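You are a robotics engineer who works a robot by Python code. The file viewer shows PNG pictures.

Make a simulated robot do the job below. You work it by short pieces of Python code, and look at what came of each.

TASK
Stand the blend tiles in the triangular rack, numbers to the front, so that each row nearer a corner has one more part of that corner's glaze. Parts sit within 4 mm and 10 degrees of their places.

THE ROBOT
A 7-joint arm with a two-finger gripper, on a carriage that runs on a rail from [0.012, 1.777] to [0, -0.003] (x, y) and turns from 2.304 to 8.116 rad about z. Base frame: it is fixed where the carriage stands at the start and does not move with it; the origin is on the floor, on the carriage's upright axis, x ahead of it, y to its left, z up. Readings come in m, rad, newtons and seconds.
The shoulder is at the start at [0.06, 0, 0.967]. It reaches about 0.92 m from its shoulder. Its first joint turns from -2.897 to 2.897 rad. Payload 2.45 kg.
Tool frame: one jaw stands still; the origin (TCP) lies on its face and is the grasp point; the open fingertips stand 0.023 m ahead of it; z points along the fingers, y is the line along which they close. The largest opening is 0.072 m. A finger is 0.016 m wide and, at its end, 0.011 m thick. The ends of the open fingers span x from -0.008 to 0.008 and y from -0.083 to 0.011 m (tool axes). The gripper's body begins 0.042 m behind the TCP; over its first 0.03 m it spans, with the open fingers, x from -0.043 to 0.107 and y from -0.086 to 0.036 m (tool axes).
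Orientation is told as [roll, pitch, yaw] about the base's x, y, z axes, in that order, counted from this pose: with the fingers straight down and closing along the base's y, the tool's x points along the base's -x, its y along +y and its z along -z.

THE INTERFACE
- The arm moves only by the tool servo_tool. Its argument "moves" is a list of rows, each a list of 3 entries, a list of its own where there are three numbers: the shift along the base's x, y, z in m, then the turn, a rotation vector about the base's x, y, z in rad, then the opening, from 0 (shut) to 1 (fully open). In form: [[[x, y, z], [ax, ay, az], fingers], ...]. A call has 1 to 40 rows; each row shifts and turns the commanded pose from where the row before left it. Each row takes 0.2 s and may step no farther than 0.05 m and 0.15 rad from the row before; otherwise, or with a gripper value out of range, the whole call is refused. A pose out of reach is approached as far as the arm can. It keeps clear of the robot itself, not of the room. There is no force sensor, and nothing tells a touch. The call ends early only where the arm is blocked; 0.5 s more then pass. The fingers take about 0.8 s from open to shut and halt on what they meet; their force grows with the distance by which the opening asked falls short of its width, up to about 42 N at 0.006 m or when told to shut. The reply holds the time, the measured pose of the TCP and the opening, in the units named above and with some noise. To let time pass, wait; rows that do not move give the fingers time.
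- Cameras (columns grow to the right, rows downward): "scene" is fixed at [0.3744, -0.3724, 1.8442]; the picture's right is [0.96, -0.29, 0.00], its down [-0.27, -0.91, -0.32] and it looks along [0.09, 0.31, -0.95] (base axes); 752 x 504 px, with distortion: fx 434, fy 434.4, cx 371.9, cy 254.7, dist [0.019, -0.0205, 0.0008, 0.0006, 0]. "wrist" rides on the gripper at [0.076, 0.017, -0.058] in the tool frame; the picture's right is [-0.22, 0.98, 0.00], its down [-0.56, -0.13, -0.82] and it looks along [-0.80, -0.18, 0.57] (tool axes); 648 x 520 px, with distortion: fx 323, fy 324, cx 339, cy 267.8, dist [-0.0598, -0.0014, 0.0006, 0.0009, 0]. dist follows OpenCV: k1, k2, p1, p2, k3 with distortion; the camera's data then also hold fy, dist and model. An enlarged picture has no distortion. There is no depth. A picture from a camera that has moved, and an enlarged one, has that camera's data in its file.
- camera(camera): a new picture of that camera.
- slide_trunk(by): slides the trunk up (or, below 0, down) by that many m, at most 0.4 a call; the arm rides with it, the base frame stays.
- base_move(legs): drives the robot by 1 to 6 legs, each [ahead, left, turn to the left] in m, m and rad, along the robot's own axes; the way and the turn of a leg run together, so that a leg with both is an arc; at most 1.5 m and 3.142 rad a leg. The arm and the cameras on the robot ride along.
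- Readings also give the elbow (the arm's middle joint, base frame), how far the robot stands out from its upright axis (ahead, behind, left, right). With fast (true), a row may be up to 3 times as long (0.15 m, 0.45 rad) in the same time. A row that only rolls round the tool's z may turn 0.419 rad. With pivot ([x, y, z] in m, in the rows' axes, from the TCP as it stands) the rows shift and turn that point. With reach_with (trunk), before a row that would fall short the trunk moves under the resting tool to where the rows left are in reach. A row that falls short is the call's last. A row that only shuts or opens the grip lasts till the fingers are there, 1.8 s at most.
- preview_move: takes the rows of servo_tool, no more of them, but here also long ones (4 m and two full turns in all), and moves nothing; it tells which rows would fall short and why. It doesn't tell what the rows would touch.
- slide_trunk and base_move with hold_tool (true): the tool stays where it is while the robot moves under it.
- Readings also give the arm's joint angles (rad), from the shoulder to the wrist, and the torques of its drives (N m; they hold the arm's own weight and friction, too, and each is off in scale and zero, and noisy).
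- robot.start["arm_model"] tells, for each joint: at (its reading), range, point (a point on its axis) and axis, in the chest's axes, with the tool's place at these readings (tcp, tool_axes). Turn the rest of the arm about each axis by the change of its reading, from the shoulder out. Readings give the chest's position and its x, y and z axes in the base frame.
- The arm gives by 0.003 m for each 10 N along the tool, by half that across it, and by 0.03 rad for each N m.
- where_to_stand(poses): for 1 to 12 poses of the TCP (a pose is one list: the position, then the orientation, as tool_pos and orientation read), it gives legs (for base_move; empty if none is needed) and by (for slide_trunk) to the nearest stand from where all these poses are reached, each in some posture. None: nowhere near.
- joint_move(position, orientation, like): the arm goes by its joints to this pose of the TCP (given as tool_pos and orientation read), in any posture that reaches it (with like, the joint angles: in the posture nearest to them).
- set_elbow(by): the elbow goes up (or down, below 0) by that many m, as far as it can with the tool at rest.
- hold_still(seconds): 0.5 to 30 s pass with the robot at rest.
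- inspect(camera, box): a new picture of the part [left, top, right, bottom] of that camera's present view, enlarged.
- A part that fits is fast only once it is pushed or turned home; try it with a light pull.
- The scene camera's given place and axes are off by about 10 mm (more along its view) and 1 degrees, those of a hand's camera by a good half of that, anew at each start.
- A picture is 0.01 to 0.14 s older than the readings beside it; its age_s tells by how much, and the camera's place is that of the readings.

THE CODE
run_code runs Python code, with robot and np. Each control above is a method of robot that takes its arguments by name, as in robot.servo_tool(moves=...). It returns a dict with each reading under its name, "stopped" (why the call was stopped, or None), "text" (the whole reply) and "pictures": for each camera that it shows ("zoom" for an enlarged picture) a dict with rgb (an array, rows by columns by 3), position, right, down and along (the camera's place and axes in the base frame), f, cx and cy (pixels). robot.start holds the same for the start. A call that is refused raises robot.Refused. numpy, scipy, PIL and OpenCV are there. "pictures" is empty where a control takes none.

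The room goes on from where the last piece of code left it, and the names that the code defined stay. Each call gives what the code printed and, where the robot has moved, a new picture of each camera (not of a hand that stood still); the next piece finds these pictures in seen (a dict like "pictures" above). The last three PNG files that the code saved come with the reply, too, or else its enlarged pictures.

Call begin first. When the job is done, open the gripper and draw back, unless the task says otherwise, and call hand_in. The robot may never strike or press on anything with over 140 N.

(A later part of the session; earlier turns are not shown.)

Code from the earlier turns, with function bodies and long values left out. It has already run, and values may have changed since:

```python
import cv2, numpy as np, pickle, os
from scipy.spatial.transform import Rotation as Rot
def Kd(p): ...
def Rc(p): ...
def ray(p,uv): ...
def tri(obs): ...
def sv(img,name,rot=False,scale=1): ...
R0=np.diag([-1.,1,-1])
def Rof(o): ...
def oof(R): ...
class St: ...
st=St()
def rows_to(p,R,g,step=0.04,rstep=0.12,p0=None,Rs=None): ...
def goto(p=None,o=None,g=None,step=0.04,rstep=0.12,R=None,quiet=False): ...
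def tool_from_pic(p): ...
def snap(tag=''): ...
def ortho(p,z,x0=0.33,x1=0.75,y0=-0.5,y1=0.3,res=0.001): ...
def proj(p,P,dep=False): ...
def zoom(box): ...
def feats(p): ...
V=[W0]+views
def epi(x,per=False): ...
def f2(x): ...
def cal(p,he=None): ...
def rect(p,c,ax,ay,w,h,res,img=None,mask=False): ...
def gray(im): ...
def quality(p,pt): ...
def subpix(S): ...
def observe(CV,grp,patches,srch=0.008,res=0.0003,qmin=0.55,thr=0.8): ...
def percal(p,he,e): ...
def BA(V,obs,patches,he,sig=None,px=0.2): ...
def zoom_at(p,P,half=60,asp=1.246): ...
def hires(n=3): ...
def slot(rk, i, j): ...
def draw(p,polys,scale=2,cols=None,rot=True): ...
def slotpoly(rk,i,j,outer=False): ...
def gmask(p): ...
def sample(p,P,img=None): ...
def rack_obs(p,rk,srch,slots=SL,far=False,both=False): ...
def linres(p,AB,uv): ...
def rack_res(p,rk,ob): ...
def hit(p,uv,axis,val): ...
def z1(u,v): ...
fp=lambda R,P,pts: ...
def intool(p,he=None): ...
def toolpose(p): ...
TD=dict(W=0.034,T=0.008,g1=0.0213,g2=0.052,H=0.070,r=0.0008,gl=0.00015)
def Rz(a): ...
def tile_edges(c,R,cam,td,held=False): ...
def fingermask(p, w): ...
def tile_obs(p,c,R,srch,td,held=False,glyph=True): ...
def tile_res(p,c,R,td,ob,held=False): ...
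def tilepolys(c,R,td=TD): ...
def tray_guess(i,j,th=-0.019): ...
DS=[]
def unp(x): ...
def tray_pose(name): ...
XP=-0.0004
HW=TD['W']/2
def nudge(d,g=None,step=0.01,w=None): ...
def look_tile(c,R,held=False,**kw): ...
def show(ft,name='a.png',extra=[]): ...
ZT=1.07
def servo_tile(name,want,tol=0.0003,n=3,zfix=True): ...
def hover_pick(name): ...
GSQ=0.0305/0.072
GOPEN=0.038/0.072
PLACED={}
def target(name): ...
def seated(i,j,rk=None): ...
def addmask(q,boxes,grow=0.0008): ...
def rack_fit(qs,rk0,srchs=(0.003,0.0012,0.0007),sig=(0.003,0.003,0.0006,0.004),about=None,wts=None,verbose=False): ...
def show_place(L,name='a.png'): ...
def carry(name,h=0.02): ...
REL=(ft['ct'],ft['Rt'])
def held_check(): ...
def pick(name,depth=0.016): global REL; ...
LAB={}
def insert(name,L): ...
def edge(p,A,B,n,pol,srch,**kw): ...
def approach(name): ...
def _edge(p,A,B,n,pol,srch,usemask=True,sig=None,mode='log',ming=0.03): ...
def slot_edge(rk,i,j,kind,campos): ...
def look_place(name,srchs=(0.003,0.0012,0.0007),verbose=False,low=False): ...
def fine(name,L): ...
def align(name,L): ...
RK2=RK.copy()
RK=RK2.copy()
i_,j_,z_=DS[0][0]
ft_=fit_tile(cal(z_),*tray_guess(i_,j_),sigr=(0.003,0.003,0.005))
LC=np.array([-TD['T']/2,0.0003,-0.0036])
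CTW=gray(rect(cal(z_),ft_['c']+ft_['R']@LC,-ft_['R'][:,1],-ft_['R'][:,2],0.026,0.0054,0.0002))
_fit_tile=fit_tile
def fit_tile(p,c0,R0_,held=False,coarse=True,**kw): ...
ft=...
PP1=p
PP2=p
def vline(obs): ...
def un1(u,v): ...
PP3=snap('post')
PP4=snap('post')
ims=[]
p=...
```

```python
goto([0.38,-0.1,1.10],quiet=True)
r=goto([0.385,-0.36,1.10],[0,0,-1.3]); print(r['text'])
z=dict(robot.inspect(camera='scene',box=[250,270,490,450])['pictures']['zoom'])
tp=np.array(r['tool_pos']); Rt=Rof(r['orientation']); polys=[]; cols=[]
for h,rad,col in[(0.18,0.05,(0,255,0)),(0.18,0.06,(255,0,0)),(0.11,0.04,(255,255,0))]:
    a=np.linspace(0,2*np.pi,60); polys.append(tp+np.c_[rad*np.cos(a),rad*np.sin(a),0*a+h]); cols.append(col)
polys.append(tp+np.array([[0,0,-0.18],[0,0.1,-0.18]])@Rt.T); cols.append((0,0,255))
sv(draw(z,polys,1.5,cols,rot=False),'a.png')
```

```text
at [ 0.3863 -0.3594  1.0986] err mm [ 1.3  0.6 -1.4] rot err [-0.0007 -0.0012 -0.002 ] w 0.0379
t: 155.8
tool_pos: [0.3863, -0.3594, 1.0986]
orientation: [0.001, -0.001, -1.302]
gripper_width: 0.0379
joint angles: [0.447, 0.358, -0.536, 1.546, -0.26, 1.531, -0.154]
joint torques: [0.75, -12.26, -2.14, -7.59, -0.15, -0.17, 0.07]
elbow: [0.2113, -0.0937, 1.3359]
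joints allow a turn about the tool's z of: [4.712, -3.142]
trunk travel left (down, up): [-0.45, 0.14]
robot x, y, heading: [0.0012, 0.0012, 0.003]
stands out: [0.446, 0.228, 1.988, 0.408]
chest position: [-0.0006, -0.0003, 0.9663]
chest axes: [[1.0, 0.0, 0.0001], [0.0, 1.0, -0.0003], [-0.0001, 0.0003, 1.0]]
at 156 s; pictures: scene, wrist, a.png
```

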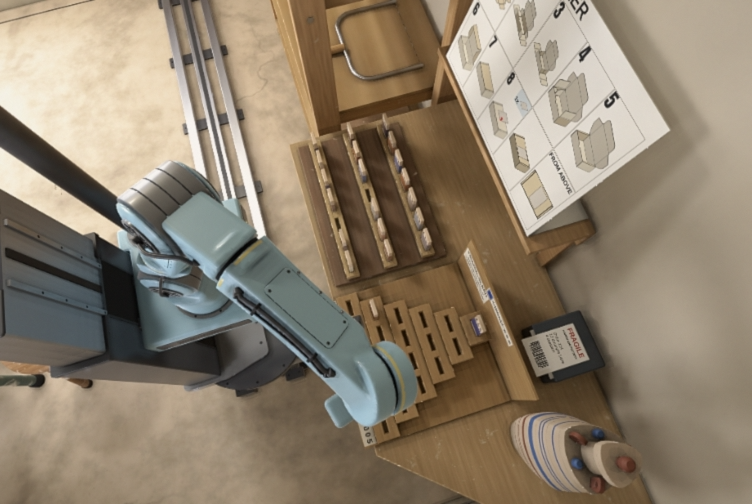

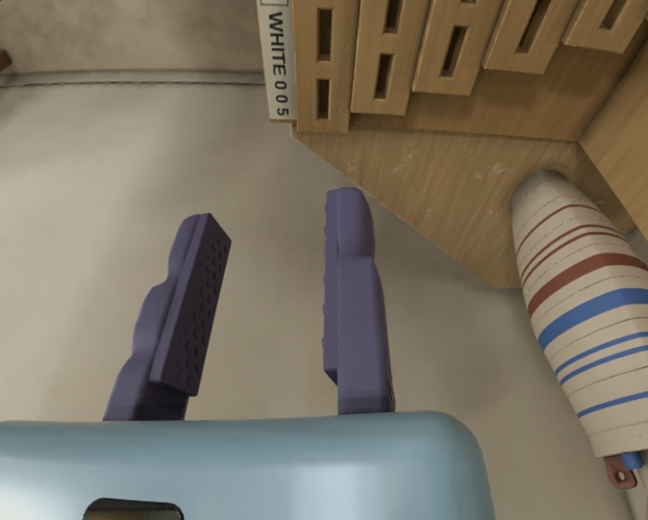

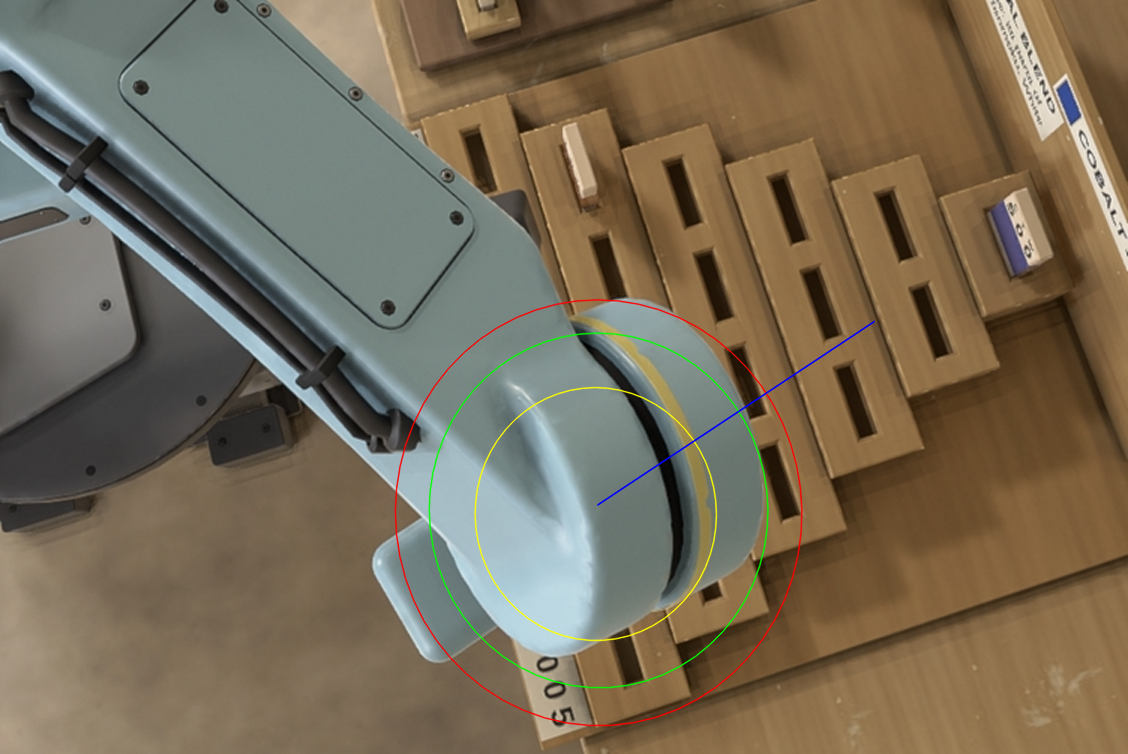

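```python
SD=0.013; YP=0.0006; GAP=0.002
def seated(i,j,rk=None):
    rk=RK if rk is None else rk
    c,ex,ey=slot(rk,i,j); return c+[0,0,TD['H']-SD],Rz(rk[3])
def Ry(a): return Rot.from_rotvec([0,a,0]).as_matrix()
def servo_tile(name,want,tol=0.0003,n=3):
    c,R=tray_pose(name)
    for k in range(n+1):
        ft=look_tile(c,R,sigr=(0.004,0.004,0.008))
        e=ft['tR']@(ft['ct']-want)
        if VERB: print('  tile',name,'err',(e*1e3).round(2),'world',(ft['x'][:3]*1e3).round(1),'inl',ft['inl'],ft['n'])
        assert ft['inl']>=9 and np.abs(e).max()<0.006,('bad tile fit',e,ft['inl'])
        if (abs(e[1])<tol and abs(e[0])<0.0012 and abs(e[2])<0.0015) or k==n: break
        nudge(e*[0.8,0.85,0.8])
    return ft,e
VERB=True
def wants(depth,pitch):
    Rrel=(Ry(pitch)@R0).T; lift=depth+0.007+0.008*abs(pitch)
    G=lambda y:np.array([XP,y,0.023-depth/2])
    return G(YP-GAP-HW)+Rrel@[0,0,depth/2-lift],G(YP-0.0001-HW)+Rrel@[0,0,depth/2],lift
def hover(name,depth=0.016,pitch=0.0):
    c,R=tray_pose(name); Rt=R@Ry(pitch)@R0; wh,wg,lift=wants(depth,pitch); P=c-Rt@wh
    if st.p[2]<1.029: goto([st.p[0],st.p[1],1.03],quiet=True)
    if P[1]>0.2: goto([P[0],0.14,1.03],R=Rt,g=GOPEN,quiet=True); goto([P[0],P[1],0.995],step=0.015,quiet=True)
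    else: goto([P[0],P[1],1.03],R=Rt,g=GOPEN,quiet=True)
    goto(P+[-0.0005,0.0012,0],step=0.025,quiet=True)
    ft,e=servo_tile(name,wh,tol=0.0004); assert abs(e[1])<0.0007
    assert abs(st.last['gripper_width']-0.038)<0.001
    LAB[name]=rect(ft['q'],ft['c']+ft['R']@[-TD['T']/2,0,-0.022],-ft['R'][:,1],-ft['R'][:,2],0.04,0.05,0.0002)
    return ft,e
def grab(name,e,depth=0.016,pitch=0.0):
    global REL
    wh,want,lift=wants(depth,pitch)
    nudge([0.7*e[0],0.7*e[1],-lift+0.7*e[2]],step=0.006)
    ft,e=servo_tile(name,want,n=0); assert abs(e[2])<0.0025 and -0.0036<e[1]<-0.0004,('unexpected offset',e)
    nudge([0.5*e[0],e[1],0.5*e[2]])
    ft,e=servo_tile(name,want,n=0)
    if abs(e[1])>0.0005: nudge([0,e[1],0]); ft,e=servo_tile(name,want,n=0)
    goto(g=GSQ,quiet=True); st.last=robot.hold_still(seconds=0.5); w=st.last['gripper_width']
    assert 0.032<w<0.0345,('width',w)
    nudge([0,0,0.016],step=0.004); nudge([0,0,0.024],step=0.024)
    REL=(np.array([ft['ct'][0],-0.0158,ft['ct'][2]]),ft['Rt'])
    ft=look_tile(None,None,held=True,rel=REL,sigp=(0.002,0.001,0.002),sigr=(0.01,0.03,0.02)); REL=(ft['ct'],ft['Rt'])
    print('  held',name,w,(ft['ct']*1e3).round(2),Rot.from_matrix(Ry(pitch)@R0@ft['Rt']).as_rotvec().round(4),ft['inl'],ft['n'])
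    assert ft['inl']>=13
    return ft
def carry(name,h=0.02):
    i,j=target(name); c,R=seated(i,j); c=c+[0,0,SD+h]
    Rt=R@REL[1].T; P=c-Rt@REL[0]
    if st.p[1]>0.2: goto([st.p[0],st.p[1],1.03],quiet=True); goto([st.p[0],0.16,ZT],step=0.025,quiet=True)
    else: goto([st.p[0],st.p[1],ZT],quiet=True)
    goto([P[0],P[1],ZT],R=Rt,quiet=True)
    goto(P,step=0.025,quiet=True)
def insert(name,L):
    i,j=target(name)
    nudge([0.7*L['d'][0],0.7*L['d'][1],L['d'][2]+0.001],step=0.004)
    nudge([0,0,-0.005],step=0.003); ft,dc,dw=held_check()
    assert np.abs(dc).max()<0.0009 and np.abs(dw).max()<0.025 and ft['inl']>=8,'slip'
    nudge([0,0,-0.008],step=0.003); ft,dc,dw=held_check()
    assert np.abs(dc).max()<0.0012 and abs(ft['c'][2]-0.001-seated(i,j)[0][2])<0.003 and ft['inl']>=8,'not home'
    return release(name)
def release(name):
    i,j=target(name)
    goto(g=GOPEN,quiet=True); st.last=robot.hold_still(seconds=0.5)
    nudge([0,0.0006,0]); nudge([0,0,0.026],step=0.006)
    PLACED[name]=(i,j)
    ft=look_tile(*seated(i,j),sigr=(0.02,0.02,0.02)); print('  SEATED',name,(ft['x']*1e3).round(1),ft['inl'],ft['n'])
    assert np.abs(ft['x'][:3]).max()<0.003 and np.abs(ft['x'][3:]).max()<0.05 and ft['inl']>=10
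    goto([st.p[0],st.p[1],max(1.03,st.p[2]+0.01)],quiet=True)
    return ft
goto([0.40,-0.15,1.08],[0,0,0],quiet=True)
ft,e=hover('410',pitch=-0.22); show(ft); print(st.last['text'])
z=robot.inspect(camera='scene',box=[200,0,420,170])['pictures']['zoom']; sv(z['rgb'],'b.png')
```

```text
tile 410 err [-3.16  0.61 -0.23] world [-0.9  0.6 -0.9] inl 22 23
  tile 410 err [-0.21 -0.41  0.03] world [-0.8  1.2 -0.1] inl 23 23
  tile 410 err [-0.28 -0.43  0.01] world [-0.8  1.2 -0.2] inl 23 23
  tile 410 err [-0.03  0.48  0.01] world [-0.2  0.7 -0.3] inl 23 23
t: 164.6
tool_pos: [0.4125, 0.244, 0.9678]
orientation: [0.005, -0.223, -0.023]
gripper_width: 0.0379
joint angles: [-0.459, 0.267, 0.243, 2.1, -0.539, 0.744, 0.784]
joint torques: [0.1, -11.43, 0.85, -6.16, -0.24, -0.32, -0.01]
elbow: [0.1828, 0.0731, 1.3486]
joints allow a turn about the tool's z of: [4.887, -4.189]
trunk travel left (down, up): [-0.45, 0.14]
robot x, y, heading: [0.0012, 0.0011, 0.003]
stands out: [0.444, 0.228, 1.988, 0.218]
chest position: [-0.0005, -0.0006, 0.9663]
chest axes: [[1.0, 0.0, 0.0], [0.0, 1.0, 0.0001], [0.0, -0.0001, 1.0]]
at 165 s; pictures: scene, wrist, a.png, b.png
```

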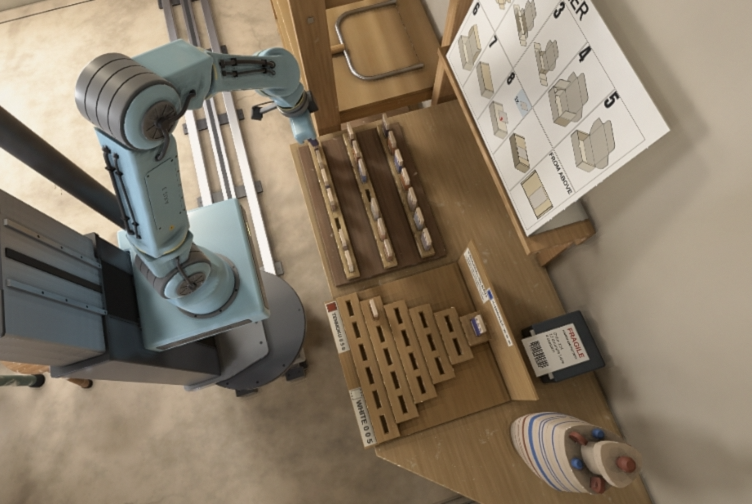

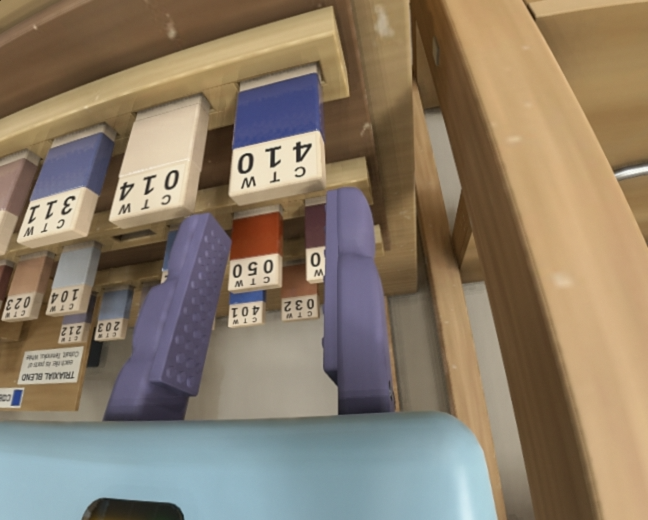

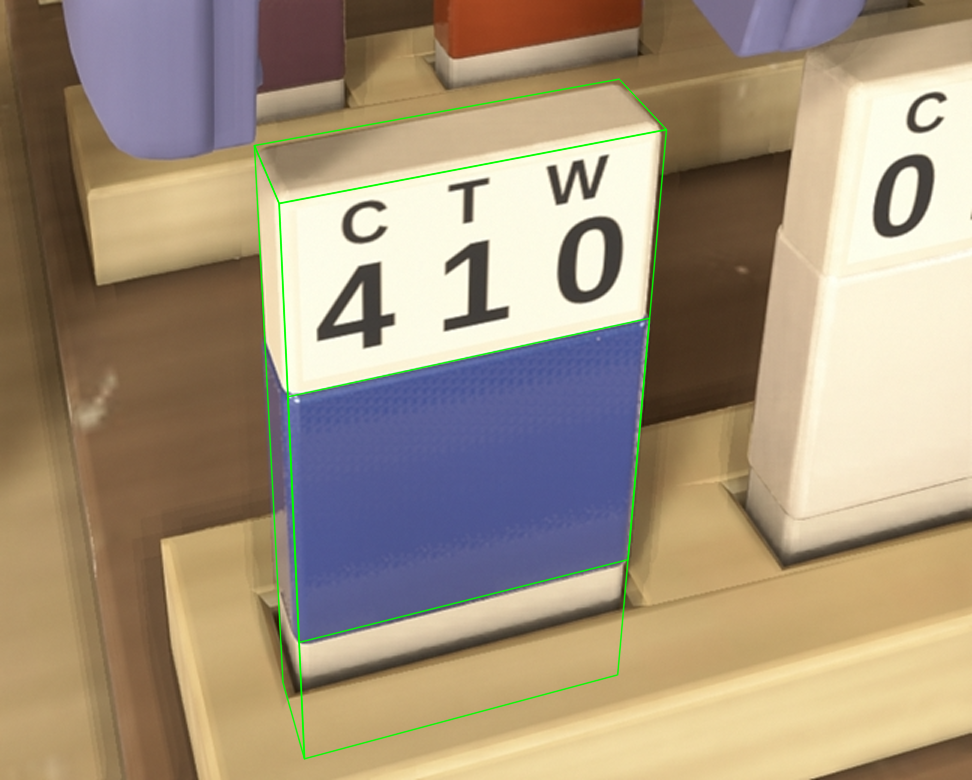

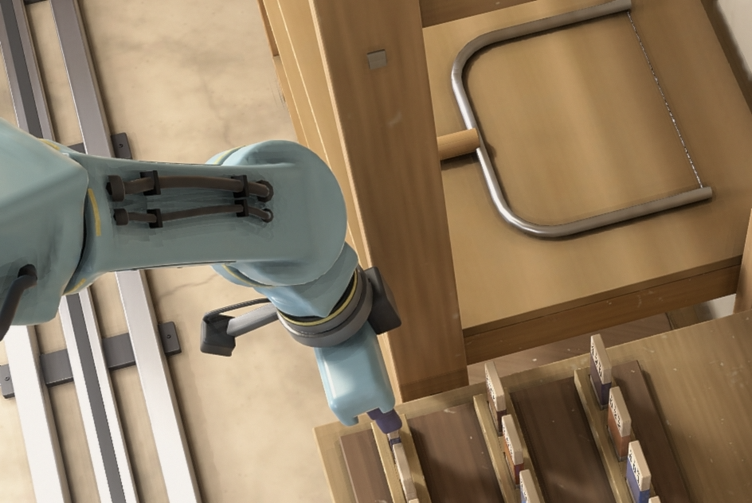

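```python
ft=grab('410',e,pitch=-0.22); L=approach('410'); show_place(L)
```

```text
tile 410 err [-0.56 -1.38  0.87] world [-0.3  0.6  0.3] inl 15 15
  tile 410 err [-0.22 -0.48  0.79] world [-0.6  1.1  0.8] inl 15 15
  held 410 0.0332 [ -2.09 -15.71   6.33] [-0.0045 -0.0015  0.0015] 20 21
  place 410 d [ -4.66   0.95 -20.83] rot [-0.003 -0.001  0.005] | wide (array([-1.1, -0.2, -0.8, -0.4]), 4, 4) zoom [-0.95 -0.02] ['near', 'left', 'right'] | tile [ -2.2  -15.74   6.41] 18 19
  place 410 d [-0.34  0.45 -5.62] rot [0.002 0.003 0.006] | wide (array([-1.1,  0.6,  0.2, -0.5]), 3, 4) zoom [-0.2   0.14] ['near', 'left'] | tile [ -2.01 -15.68   6.25] 19 20
  place 410 d [-0.73  1.   -2.78] rot [0.    0.003 0.007] | wide (array([-1.9,  1.6,  0.3, -1.9]), 3, 4) zoom [-0.86  1.25] ['near'] | tile [ -1.98 -15.66   6.21] 19 19
  place 410 d [ 1.05 -1.55 -4.42] rot [-0.     0.003  0.005] | wide (array([-1. ,  0.4, -0.2,  7.1]), 4, 5) zoom [-0.15  0.19] ['near'] | tile [ -1.92 -15.63   6.15] 18 19
  place 410 d [ 0.17  0.03 -2.83] rot [-0.001  0.002  0.008] | wide (array([-0.7,  0.4,  0.2, -0.3]), 4, 4) zoom [0.4  0.13] ['near'] | tile [ -2.   -15.67   6.24] 19 19
at 178 s; pictures: scene, wrist, a.png
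```

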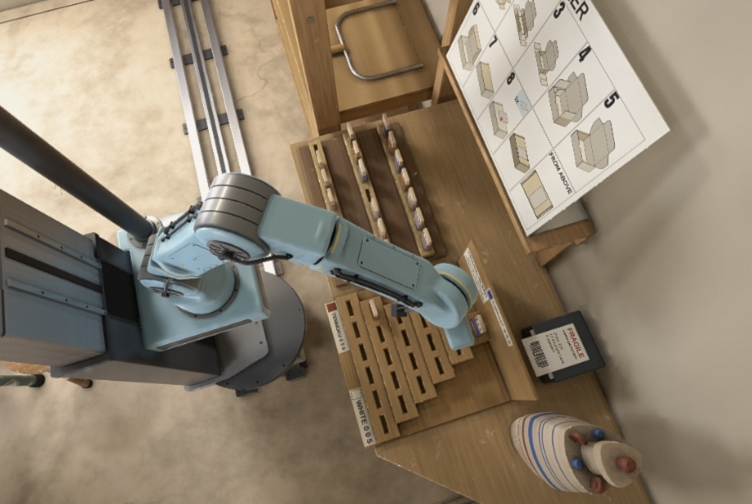

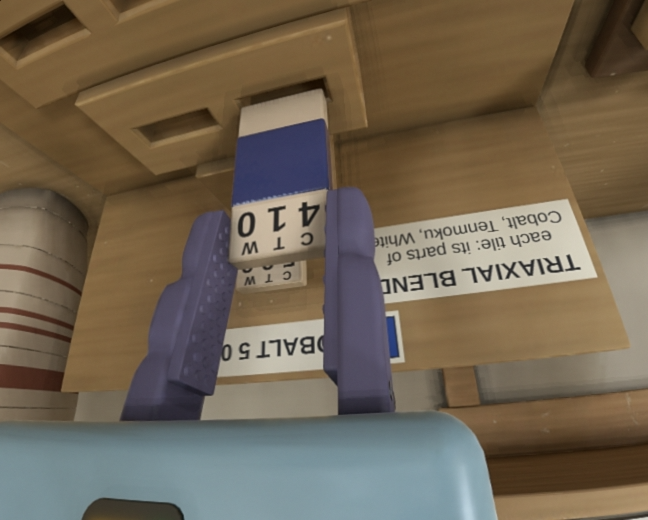

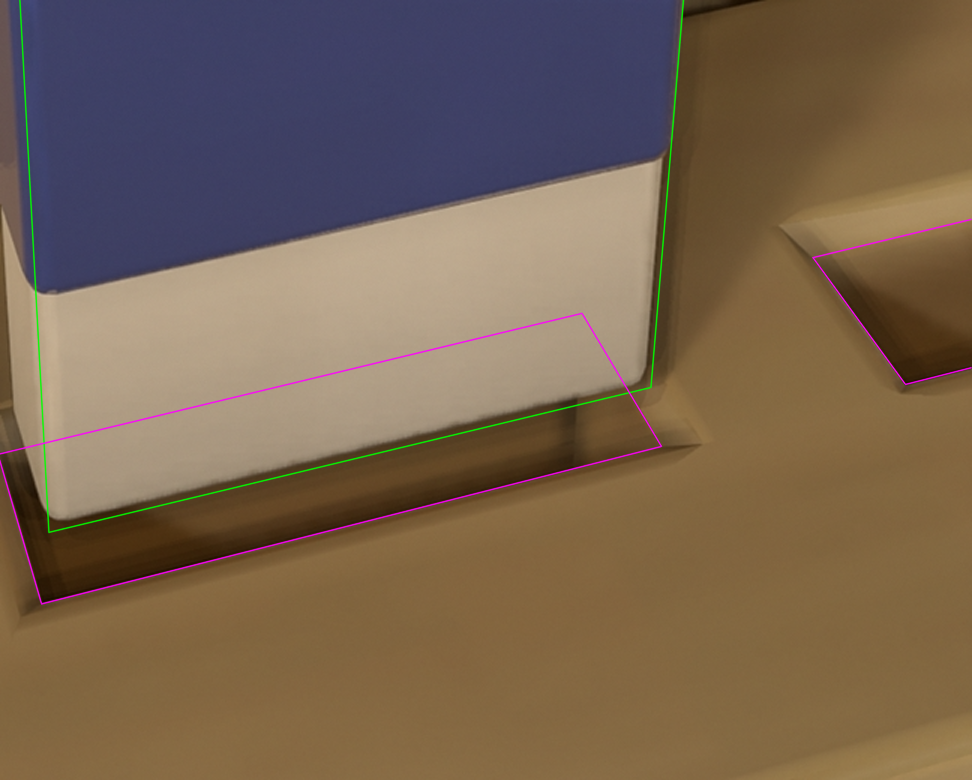

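```python
ft=insert('410',L); show(ft,'b.png')
def look_place(name,srchs=(0.003,0.0012,0.0007),verbose=False):
    i,j=target(name)
    ft=look_tile(None,None,held=True,rel=REL,srchs=(0.0012,0.0006),sigp=(0.001,0.0005,0.001),sigr=(0.004,0.01,0.01))
    p=ft['p']; fingermask(p,st.last['gripper_width']); qw=cal(p)
    z=zoom_at(p,slot(RK,i,j)[0]+[0,-0.006,0.002],60); fingermask(z,st.last['gripper_width']); qz=cal(z)
    boxes=[(ft['c'],ft['R'],TD['H'])]+[seated(*s)+(0.054,) for s in PLACED.values()]
    addmask(qw,boxes); addmask(qz,boxes,0.0)
    rk=RK.copy(); rk[0]-=0.0004
    rw=rack_fit([qw],rk,srchs,about=(i,j),verbose=verbose)
    good=rw is not None and rw['inl']>=6
    rk=(rw['rk'] if good else RK).copy(); rk[0]+=0.0004 if good else 0
    rf=rack_fit([qz],rk,(0.0012,0.0006) if good else (0.0025,0.0012,0.0006),sig=(0.001,0.001,0.00002,0.001) if good else (0.002,0.002,0.00002,0.001),about=(i,j),verbose=verbose)
    assert rf is not None,'no slot edges'
    sc,ex,ey=slot(rf['rk'],i,j); bot=ft['c']-ft['R'][:,2]*TD['H']
    d=sc-bot; w=Rot.from_matrix(Rz(rf['rk'][3])@ft['R'].T).as_rotvec()
    own=[o[2] for o,a in zip(rf['obs'],rf['res']) if o[:2]==(i,j) and abs(a)<3.5]
    print('  place',name,'d',(d*1e3).round(2),'rot',w.round(3),'| wide',None if rw is None else ((rw['x']*1e3).round(1),rw['inl'],rw['n']),'zoom',(rf['x'][:2]*1e3).round(2),own,'| tile',ft['inl'],ft['n'])
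    return dict(ft=ft,rf=rf,rw=rw,d=d,w=w,qz=qz,qw=qw,bot=bot,own=own)
def fine(name,L):
    for k in range(4):
        assert 'near' in L['own'] and np.abs(L['d'][:2]).max()<0.003 and np.abs(L['w']).max()<0.02,'align check'
        if np.abs(L['d'][:2]).max()<0.0007 and L['d'][2]>-0.0055: break
        nudge([0.7*L['d'][0],0.7*L['d'][1],min(0,max(L['d'][2]+0.0025,-0.0015) if L['d'][2]>-0.0055 else L['d'][2]+0.004)]); L=look_place(name)
    assert np.abs(L['d'][:2]).max()<0.001
    return L
def align(name,L):
    nudge([0.9*L['d'][0],0.9*L['d'][1],L['d'][2]+0.011],step=0.008); L=look_place(name)
    assert np.abs(L['d'][:2]).max()<0.003
    nudge([0.8*L['d'][0],0.8*L['d'][1],L['d'][2]+0.0045],step=0.004)
    return fine(name,look_place(name))
ft,e=hover('401'); ft=grab('401',e); L=approach('401'); show_place(L)
```

```text
in hand shift [-0.05 -0.01  0.02] [0.0011 0.0007 0.0004] 12 14 top [ 0.5737 -0.2801  0.9677] tq [-17.66, -7.09]
  in hand shift [-0.09 -0.03  0.06] [0.0009 0.0012 0.0004] 12 14 top [ 0.5731 -0.2824  0.9596] tq [-17.25, -7.32]
  SEATED 410 [-1.2  0.   0.7 -1.2 -0.3 -3. ] 21 23
  tile 401 err [-2.49 -0.64  1.09] world [ 0.9  0.3 -0.1] inl 20 22
  tile 401 err [-0.45 -0.34 -0.33] world [ 0.9 -0.  -0.3] inl 22 22
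  tile 401 err [ 0.23 -1.61  0.27] world [ 2.1  0.9 -0.2] inl 16 16
  tile 401 err [ 0.23 -0.12 -0.28] world [0.8 0.8 1.5] inl 15 15
  held 401 0.0334 [ -0.65 -15.97   7.47] [ 0.0167  0.0031 -0.0011] 21 21
  place 401 d [ -4.46   1.56 -20.08] rot [ 0.    -0.005  0.007] | wide (array([-0.7, -1.2, -0. ,  0. ]), 2, 2) zoom [-0.32 -1.  ] ['near', 'left', 'right'] | tile 20 21
  place 401 d [  0.39  -0.81 -12.22] rot [ 0.    -0.001  0.007] | wide (array([-0.7, -0.3, -0. ,  0. ]), 2, 2) zoom [-0.6  -0.22] ['near', 'left', 'right'] | tile 20 21
  place 401 d [-0.86  0.31 -4.44] rot [-0.002 -0.004  0.006] | wide (array([-1.,  0., -0., -0.]), 1, 1) zoom [-0.93  0.55] ['near', 'left'] | tile 20 21
  place 401 d [-0.22 -0.01 -2.83] rot [-0.001 -0.003  0.008] | wide None zoom [-0.48 -0.27] ['near', 'left'] | tile 20 21
at 200 s; pictures: scene, wrist, b.png, a.png
```

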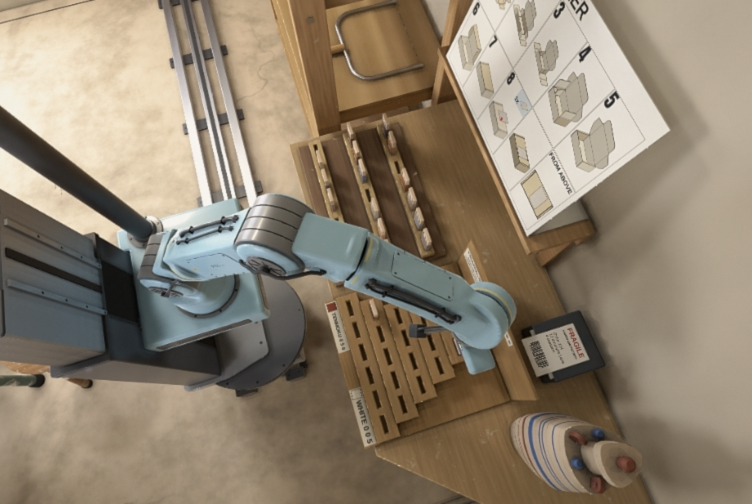

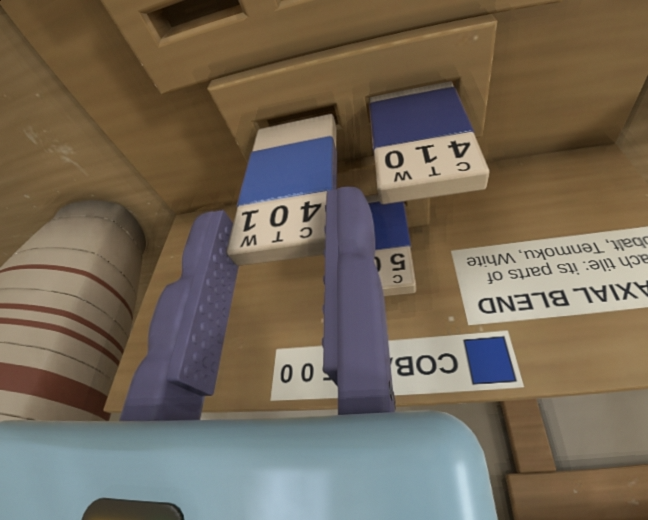

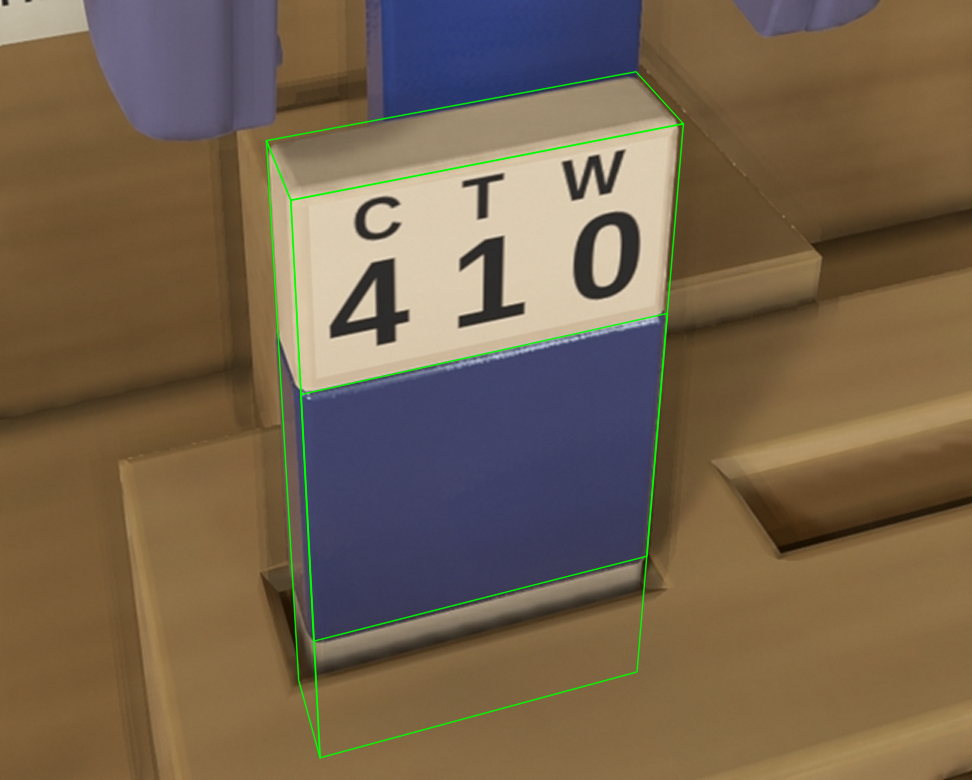

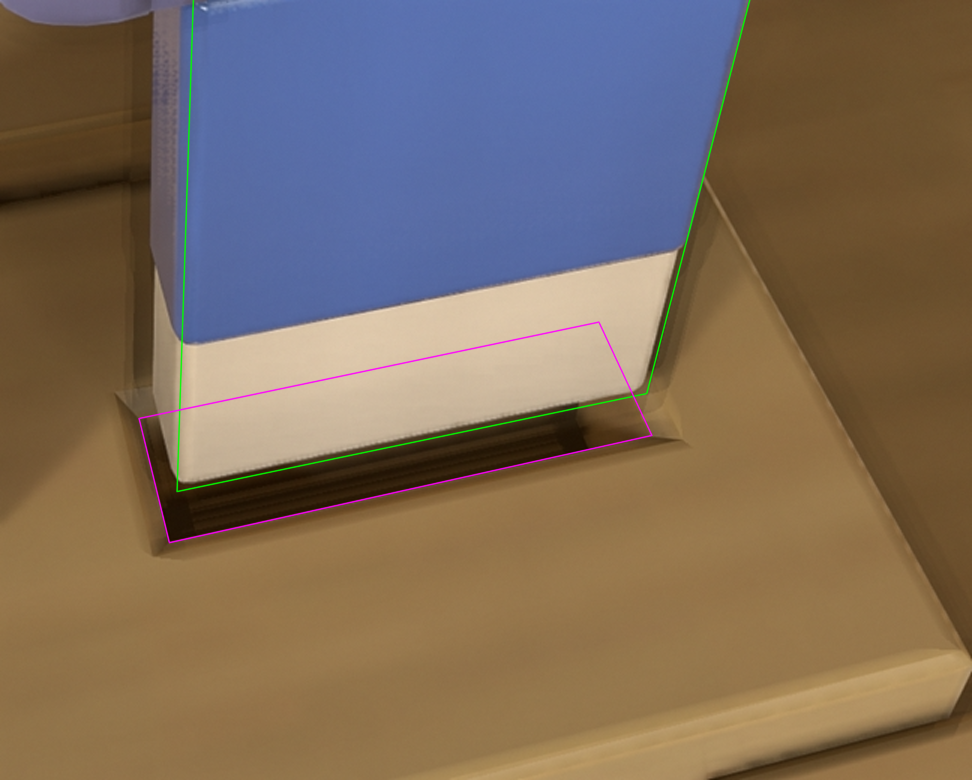

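```python
ft=insert('401',L); show(ft,'a.png')
goto([0.585,0.10,1.03],[0,0,-0.019],quiet=True)
r=goto([0.592,0.19,1.0],step=0.02); print(r['elbow'],r['joint angles'])
z=robot.inspect(camera='scene',box=[230,0,450,170])['pictures']['zoom']; sv(z['rgb'],'b.png')
```

```text
in hand shift [-0.1  -0.03  0.1 ] [0.0012 0.0008 0.0013] 13 14 top [ 0.5743 -0.3311  0.9678] tq [-19.78, -7.15]
  in hand shift [-0.08 -0.02  0.1 ] [ 0.0014 -0.0013  0.0015] 12 14 top [ 0.5732 -0.3314  0.9595] tq [-19.5, -7.45]
  SEATED 401 [-1.7 -0.4 -1.3  0.3  0.3 -3.4] 21 21
at [0.5961 0.1899 1.0012] err mm [ 4.1 -0.1  1.2] rot err [-0.003  -0.0019 -0.002 ] w 0.0379
[0.2979, 0.0973, 1.2873] [-0.398, 0.592, -0.093, 1.414, -0.323, 1.344, -0.058]
at 210 s; pictures: scene, wrist, a.png, b.png
```

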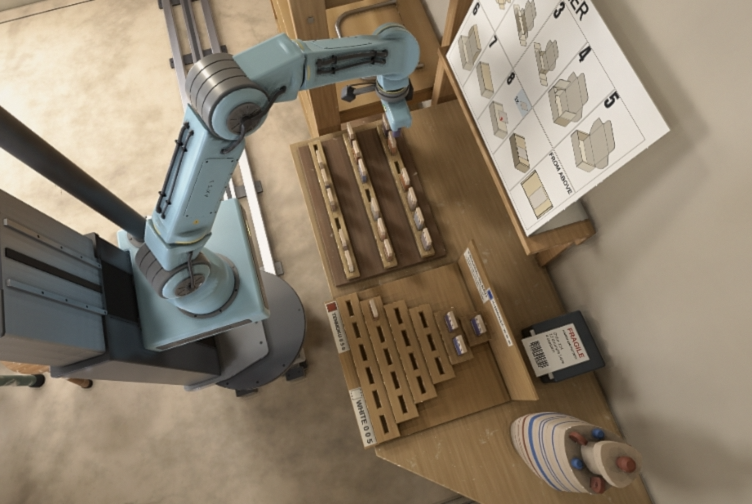

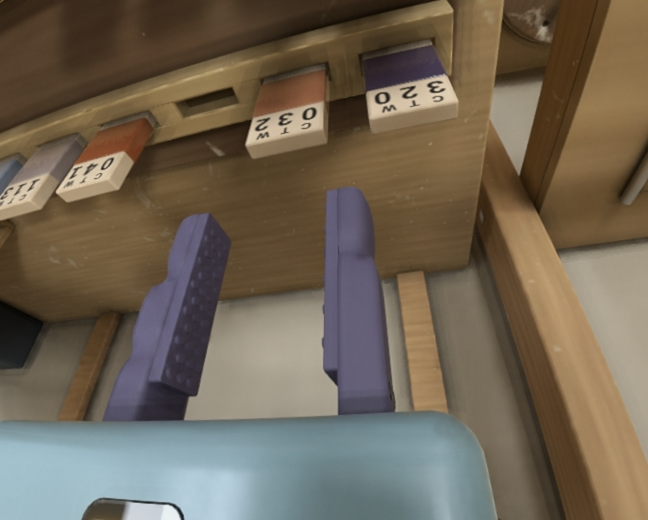

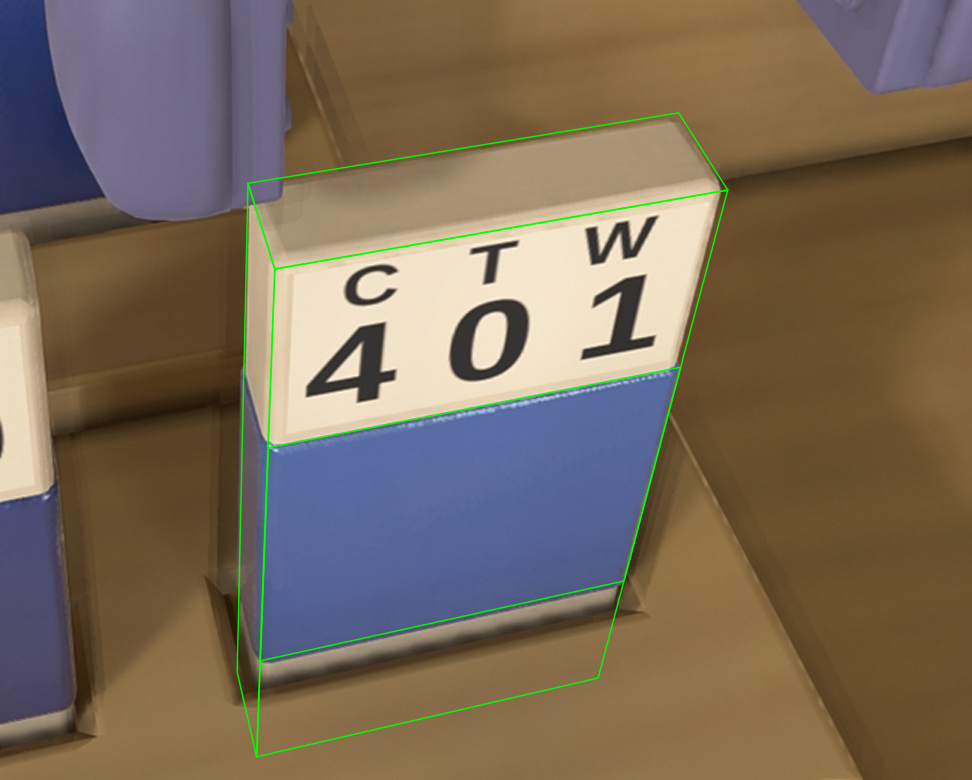

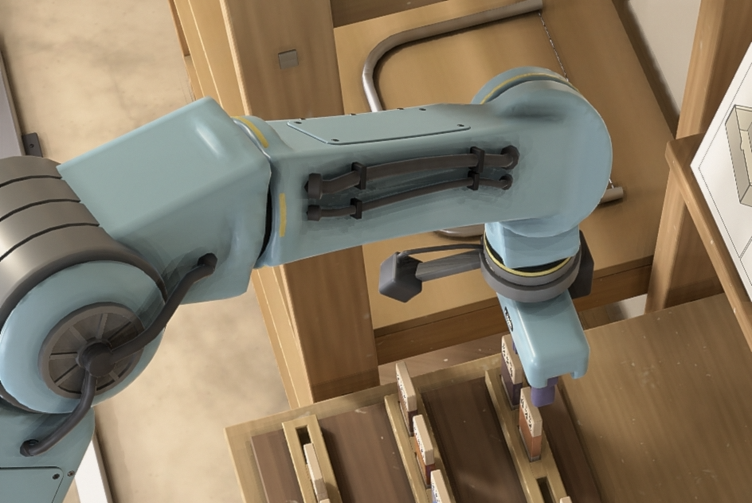

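```python
def move_tile(name,pitch=0.0):
    ft,e=hover(name,pitch=pitch); grab(name,e,pitch=pitch); L=approach(name); ft=insert(name,L)
    SHOT[name]=np.hstack([cv2.resize(LAB[name],(208,260)),cv2.resize(draw(ft['q'],tilepolys(ft['c'],ft['R']),1),(324,260),interpolation=cv2.INTER_AREA)])
    return ft
SHOT={}
def run(names,pitch=0.0):
    try:
        for n_ in names: move_tile(n_,pitch)
    finally:
        done=[SHOT[n_] for n_ in names if n_ in SHOT]
        if done: sv(np.hstack(done),'a.png')
        else: sv(robot.camera(camera='wrist')['pictures']['wrist']['rgb'],'a.png',True)
run(['320'])
```

```text
tile 320 err [-2.27 -1.19  0.95] world [ 1.3  0.9 -0.4] inl 20 22
  tile 320 err [-0.53  0.41 -0.25] world [ 0.8 -0.3 -0.1] inl 20 22
  tile 320 err [-0.73  0.54 -0.18] world [ 0.7 -0.2 -0.1] inl 20 22
  tile 320 err [0.13 0.38 0.08] world [ 0.4 -0.   0. ] inl 22 22
  tile 320 err [ 0.17 -2.53  0.99] world [0.6 0.8 0.8] inl 15 16
  tile 320 err [-0.07 -0.02 -0.03] world [-0.5 -0.1 -0.7] inl 14 15
  held 320 0.0332 [ -0.37 -15.87   7.02] [ 0.0048 -0.0049  0.0006] 21 21
  place 320 d [ -3.46  -0.44 -20.49] rot [-0.    -0.002  0.006] | wide (array([ 0.6,  0.8, -0.5, -0.4]), 9, 9) zoom [0.02 0.11] ['near', 'left', 'right'] | tile 19 21
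  place 320 d [ -0.89   0.18 -12.58] rot [-0.002 -0.003  0.005] | wide (array([-0.3,  0.2, -0.7,  0.5]), 8, 9) zoom [0.06 0.11] ['near', 'left', 'right'] | tile 19 21
  place 320 d [-0.91  1.27 -3.46] rot [-0.    -0.     0.007] | wide (array([-0.1, -0.4,  0.1,  0.8]), 7, 8) zoom [ 0.12 -0.08] ['near', 'left'] | tile 18 21
  place 320 d [ 0.27  0.79 -3.64] rot [-0.    -0.001  0.008] | wide (array([-0.7,  0.2, -0.1,  2.8]), 6, 7) zoom [ 0.24 -0.01] ['near', 'left'] | tile 18 21
  place 320 d [ 0.15 -0.39 -2.98] rot [-0.001 -0.003  0.009] | wide (array([-0.2, -0.8, -0.4,  3.9]), 7, 7) zoom [0.22 0.05] ['near'] | tile 17 20
  in hand shift [ 0.15  0.09 -0.17] [ 0.0022 -0.0018  0.    ] 12 14 top [ 0.5257 -0.2557  0.9613] tq [-16.94, -6.84]
  in hand shift [ 0.13  0.08 -0.16] [ 0.002  -0.0017 -0.0003] 12 14 top [ 0.5264 -0.2568  0.9529] tq [-16.75, -6.77]
  SEATED 320 [-1.3 -2.1 -0.8 -1.8 -1.4 -6.7] 19 21
at 234 s; pictures: scene, wrist, a.png
```

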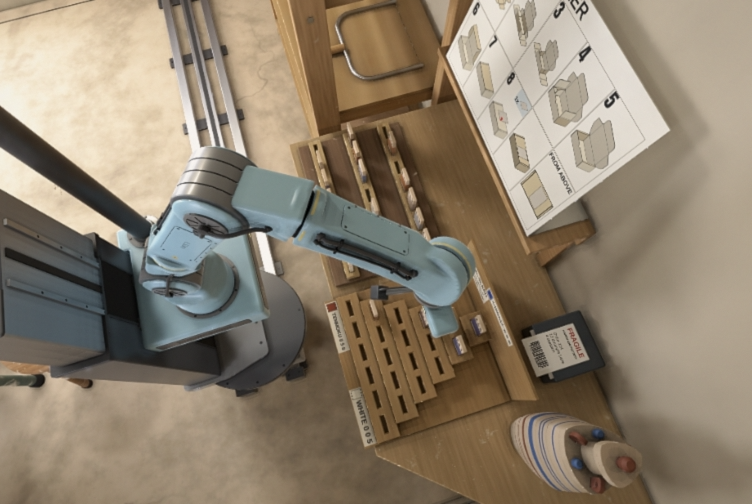

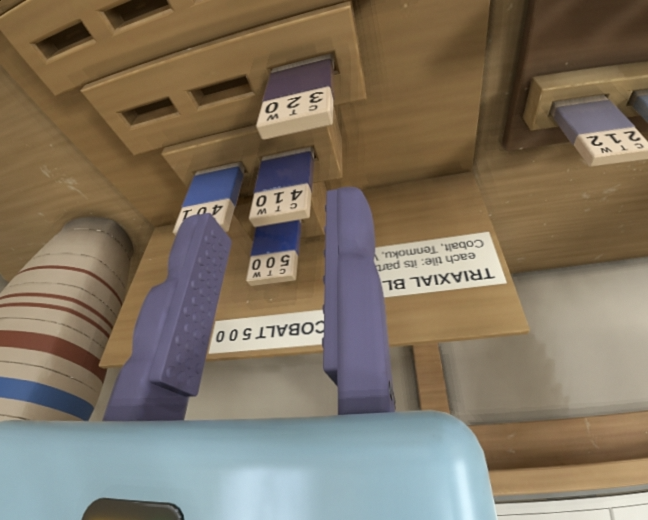

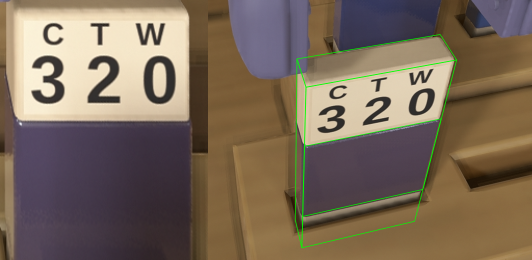

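```python
VERB=False
run(['311','302'])
```

```text
held 311 0.0334 [ -0.42 -15.82   6.77] [ 0.0044 -0.0026  0.0009] 21 21
  place 311 d [ -2.57  -1.23 -22.52] rot [-0.004 -0.006  0.006] | wide (array([-0.1, -0.2, -0.2,  1.2]), 6, 6) zoom [ 0.11 -0.02] ['near', 'right'] | tile 19 21
  place 311 d [ -0.87   0.54 -10.76] rot [-0.003 -0.004  0.007] | wide (array([0. , 0. , 0.2, 0.1]), 6, 6) zoom [0.03 0.02] ['near', 'left', 'right'] | tile 19 21
  place 311 d [-1.07  0.83 -3.58] rot [-0.002 -0.004  0.005] | wide (array([ 1.6, -0.7, -0.6,  2. ]), 5, 5) zoom [ 1.46 -0.47] ['near', 'left'] | tile 19 21
  place 311 d [-0.48  0.66 -2.55] rot [-0.002 -0.006  0.005] | wide (array([-0.3,  0.6, -0.9,  4.1]), 4, 4) zoom [-0.44  0.95] ['near', 'left'] | tile 18 21
  in hand shift [-0.02  0.01  0.02] [0.0016 0.     0.0004] 12 14 top [ 0.5259 -0.3063  0.9601] tq [-17.37, -7.01]
  in hand shift [ 0.01  0.03 -0.01] [0.0017 0.     0.0002] 12 14 top [ 0.5254 -0.307   0.9533] tq [-17.61, -7.74]
  SEATED 311 [ 0.3 -0.1 -0.9  0.2 -0.8 -5.4] 19 21
  held 302 0.0332 [  0.26 -15.89   7.03] [ 0.0082 -0.0018 -0.0018] 21 21
  place 302 d [ -2.92   1.02 -22.57] rot [-0.005 -0.005  0.004] | wide (array([ 0. , -0.1,  0. ,  0. ]), 2, 2) zoom [0.06 0.06] ['near', 'left'] | tile 20 21
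  place 302 d [-2.07 -0.57 -9.6 ] rot [-0.006 -0.003  0.001] | wide (array([ 0.2, -0.5,  0. ,  0. ]), 2, 2) zoom [ 0.61 -0.36] ['near', 'left', 'right'] | tile 20 21
  place 302 d [-0.6  -0.34 -4.32] rot [-0.005 -0.006  0.001] | wide (array([-0.9,  0. , -0. , -0. ]), 1, 1) zoom [-0.7   0.13] ['near', 'left'] | tile 20 21
  in hand shift [-0.14 -0.04  0.11] [0.0009 0.0012 0.0007] 13 14 top [ 0.5255 -0.3561  0.9608] tq [-18.22, -7.12]
  in hand shift [-0.03  0.02 -0.02] [ 0.0015  0.0004 -0.0001] 13 14 top [ 0.5257 -0.3554  0.9532] tq [-18.61, -7.25]
  SEATED 302 [-1.6  1.4 -0.2  0.   0.9  1. ] 21 21
at 279 s; pictures: scene, wrist, a.png
```

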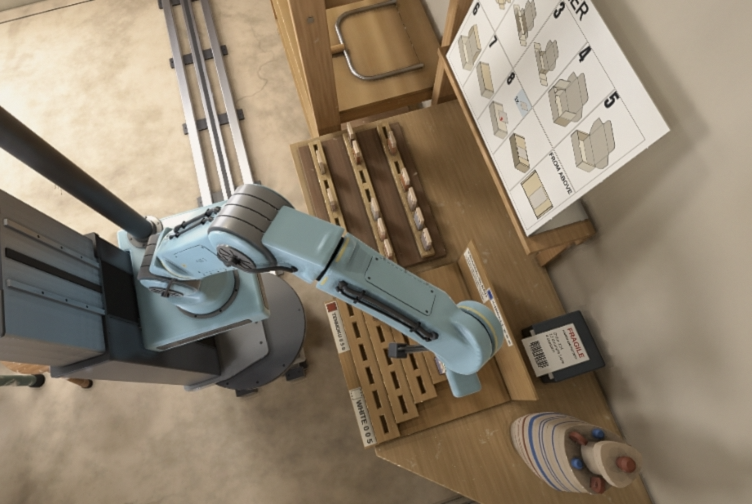

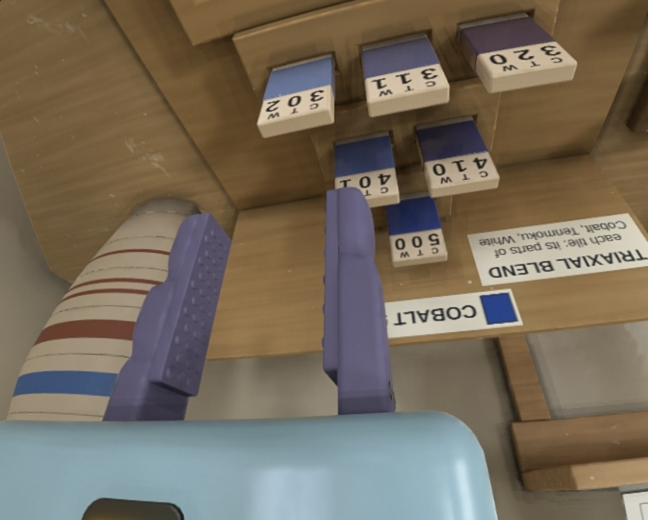

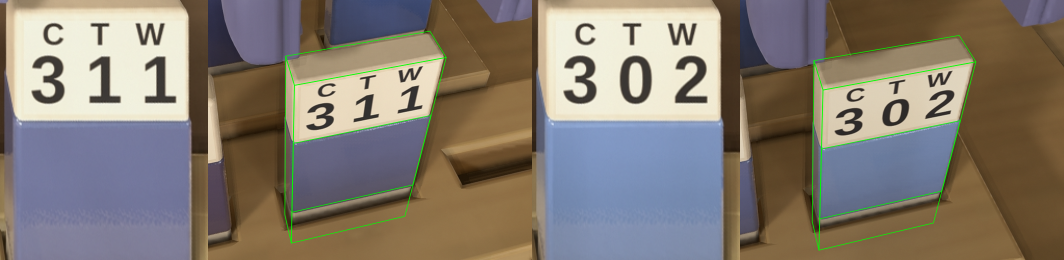

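```python
VERB=True
ft,e=hover('230',pitch=0.3); show(ft); print(st.last['elbow'],st.last['tool_pos'],st.last['joint torques'])
z=robot.inspect(camera='scene',box=[230,0,450,170])['pictures']['zoom']; sv(z['rgb'],'b.png')
```

```text
tile 230 err [-4.38  0.17  1.55] world [0.4 0.7 0.4] inl 20 21
  tile 230 err [-0.23 -0.28  0.73] world [ 0.1  1.2 -1.9] inl 19 20
[0.2875, 0.1337, 1.2787] [0.511, 0.2429, 0.9683] [-0.73, -17.5, -0.39, -6.88, -0.01, 0.07, 0.09]
at 287 s; pictures: scene, wrist, a.png, b.png
```

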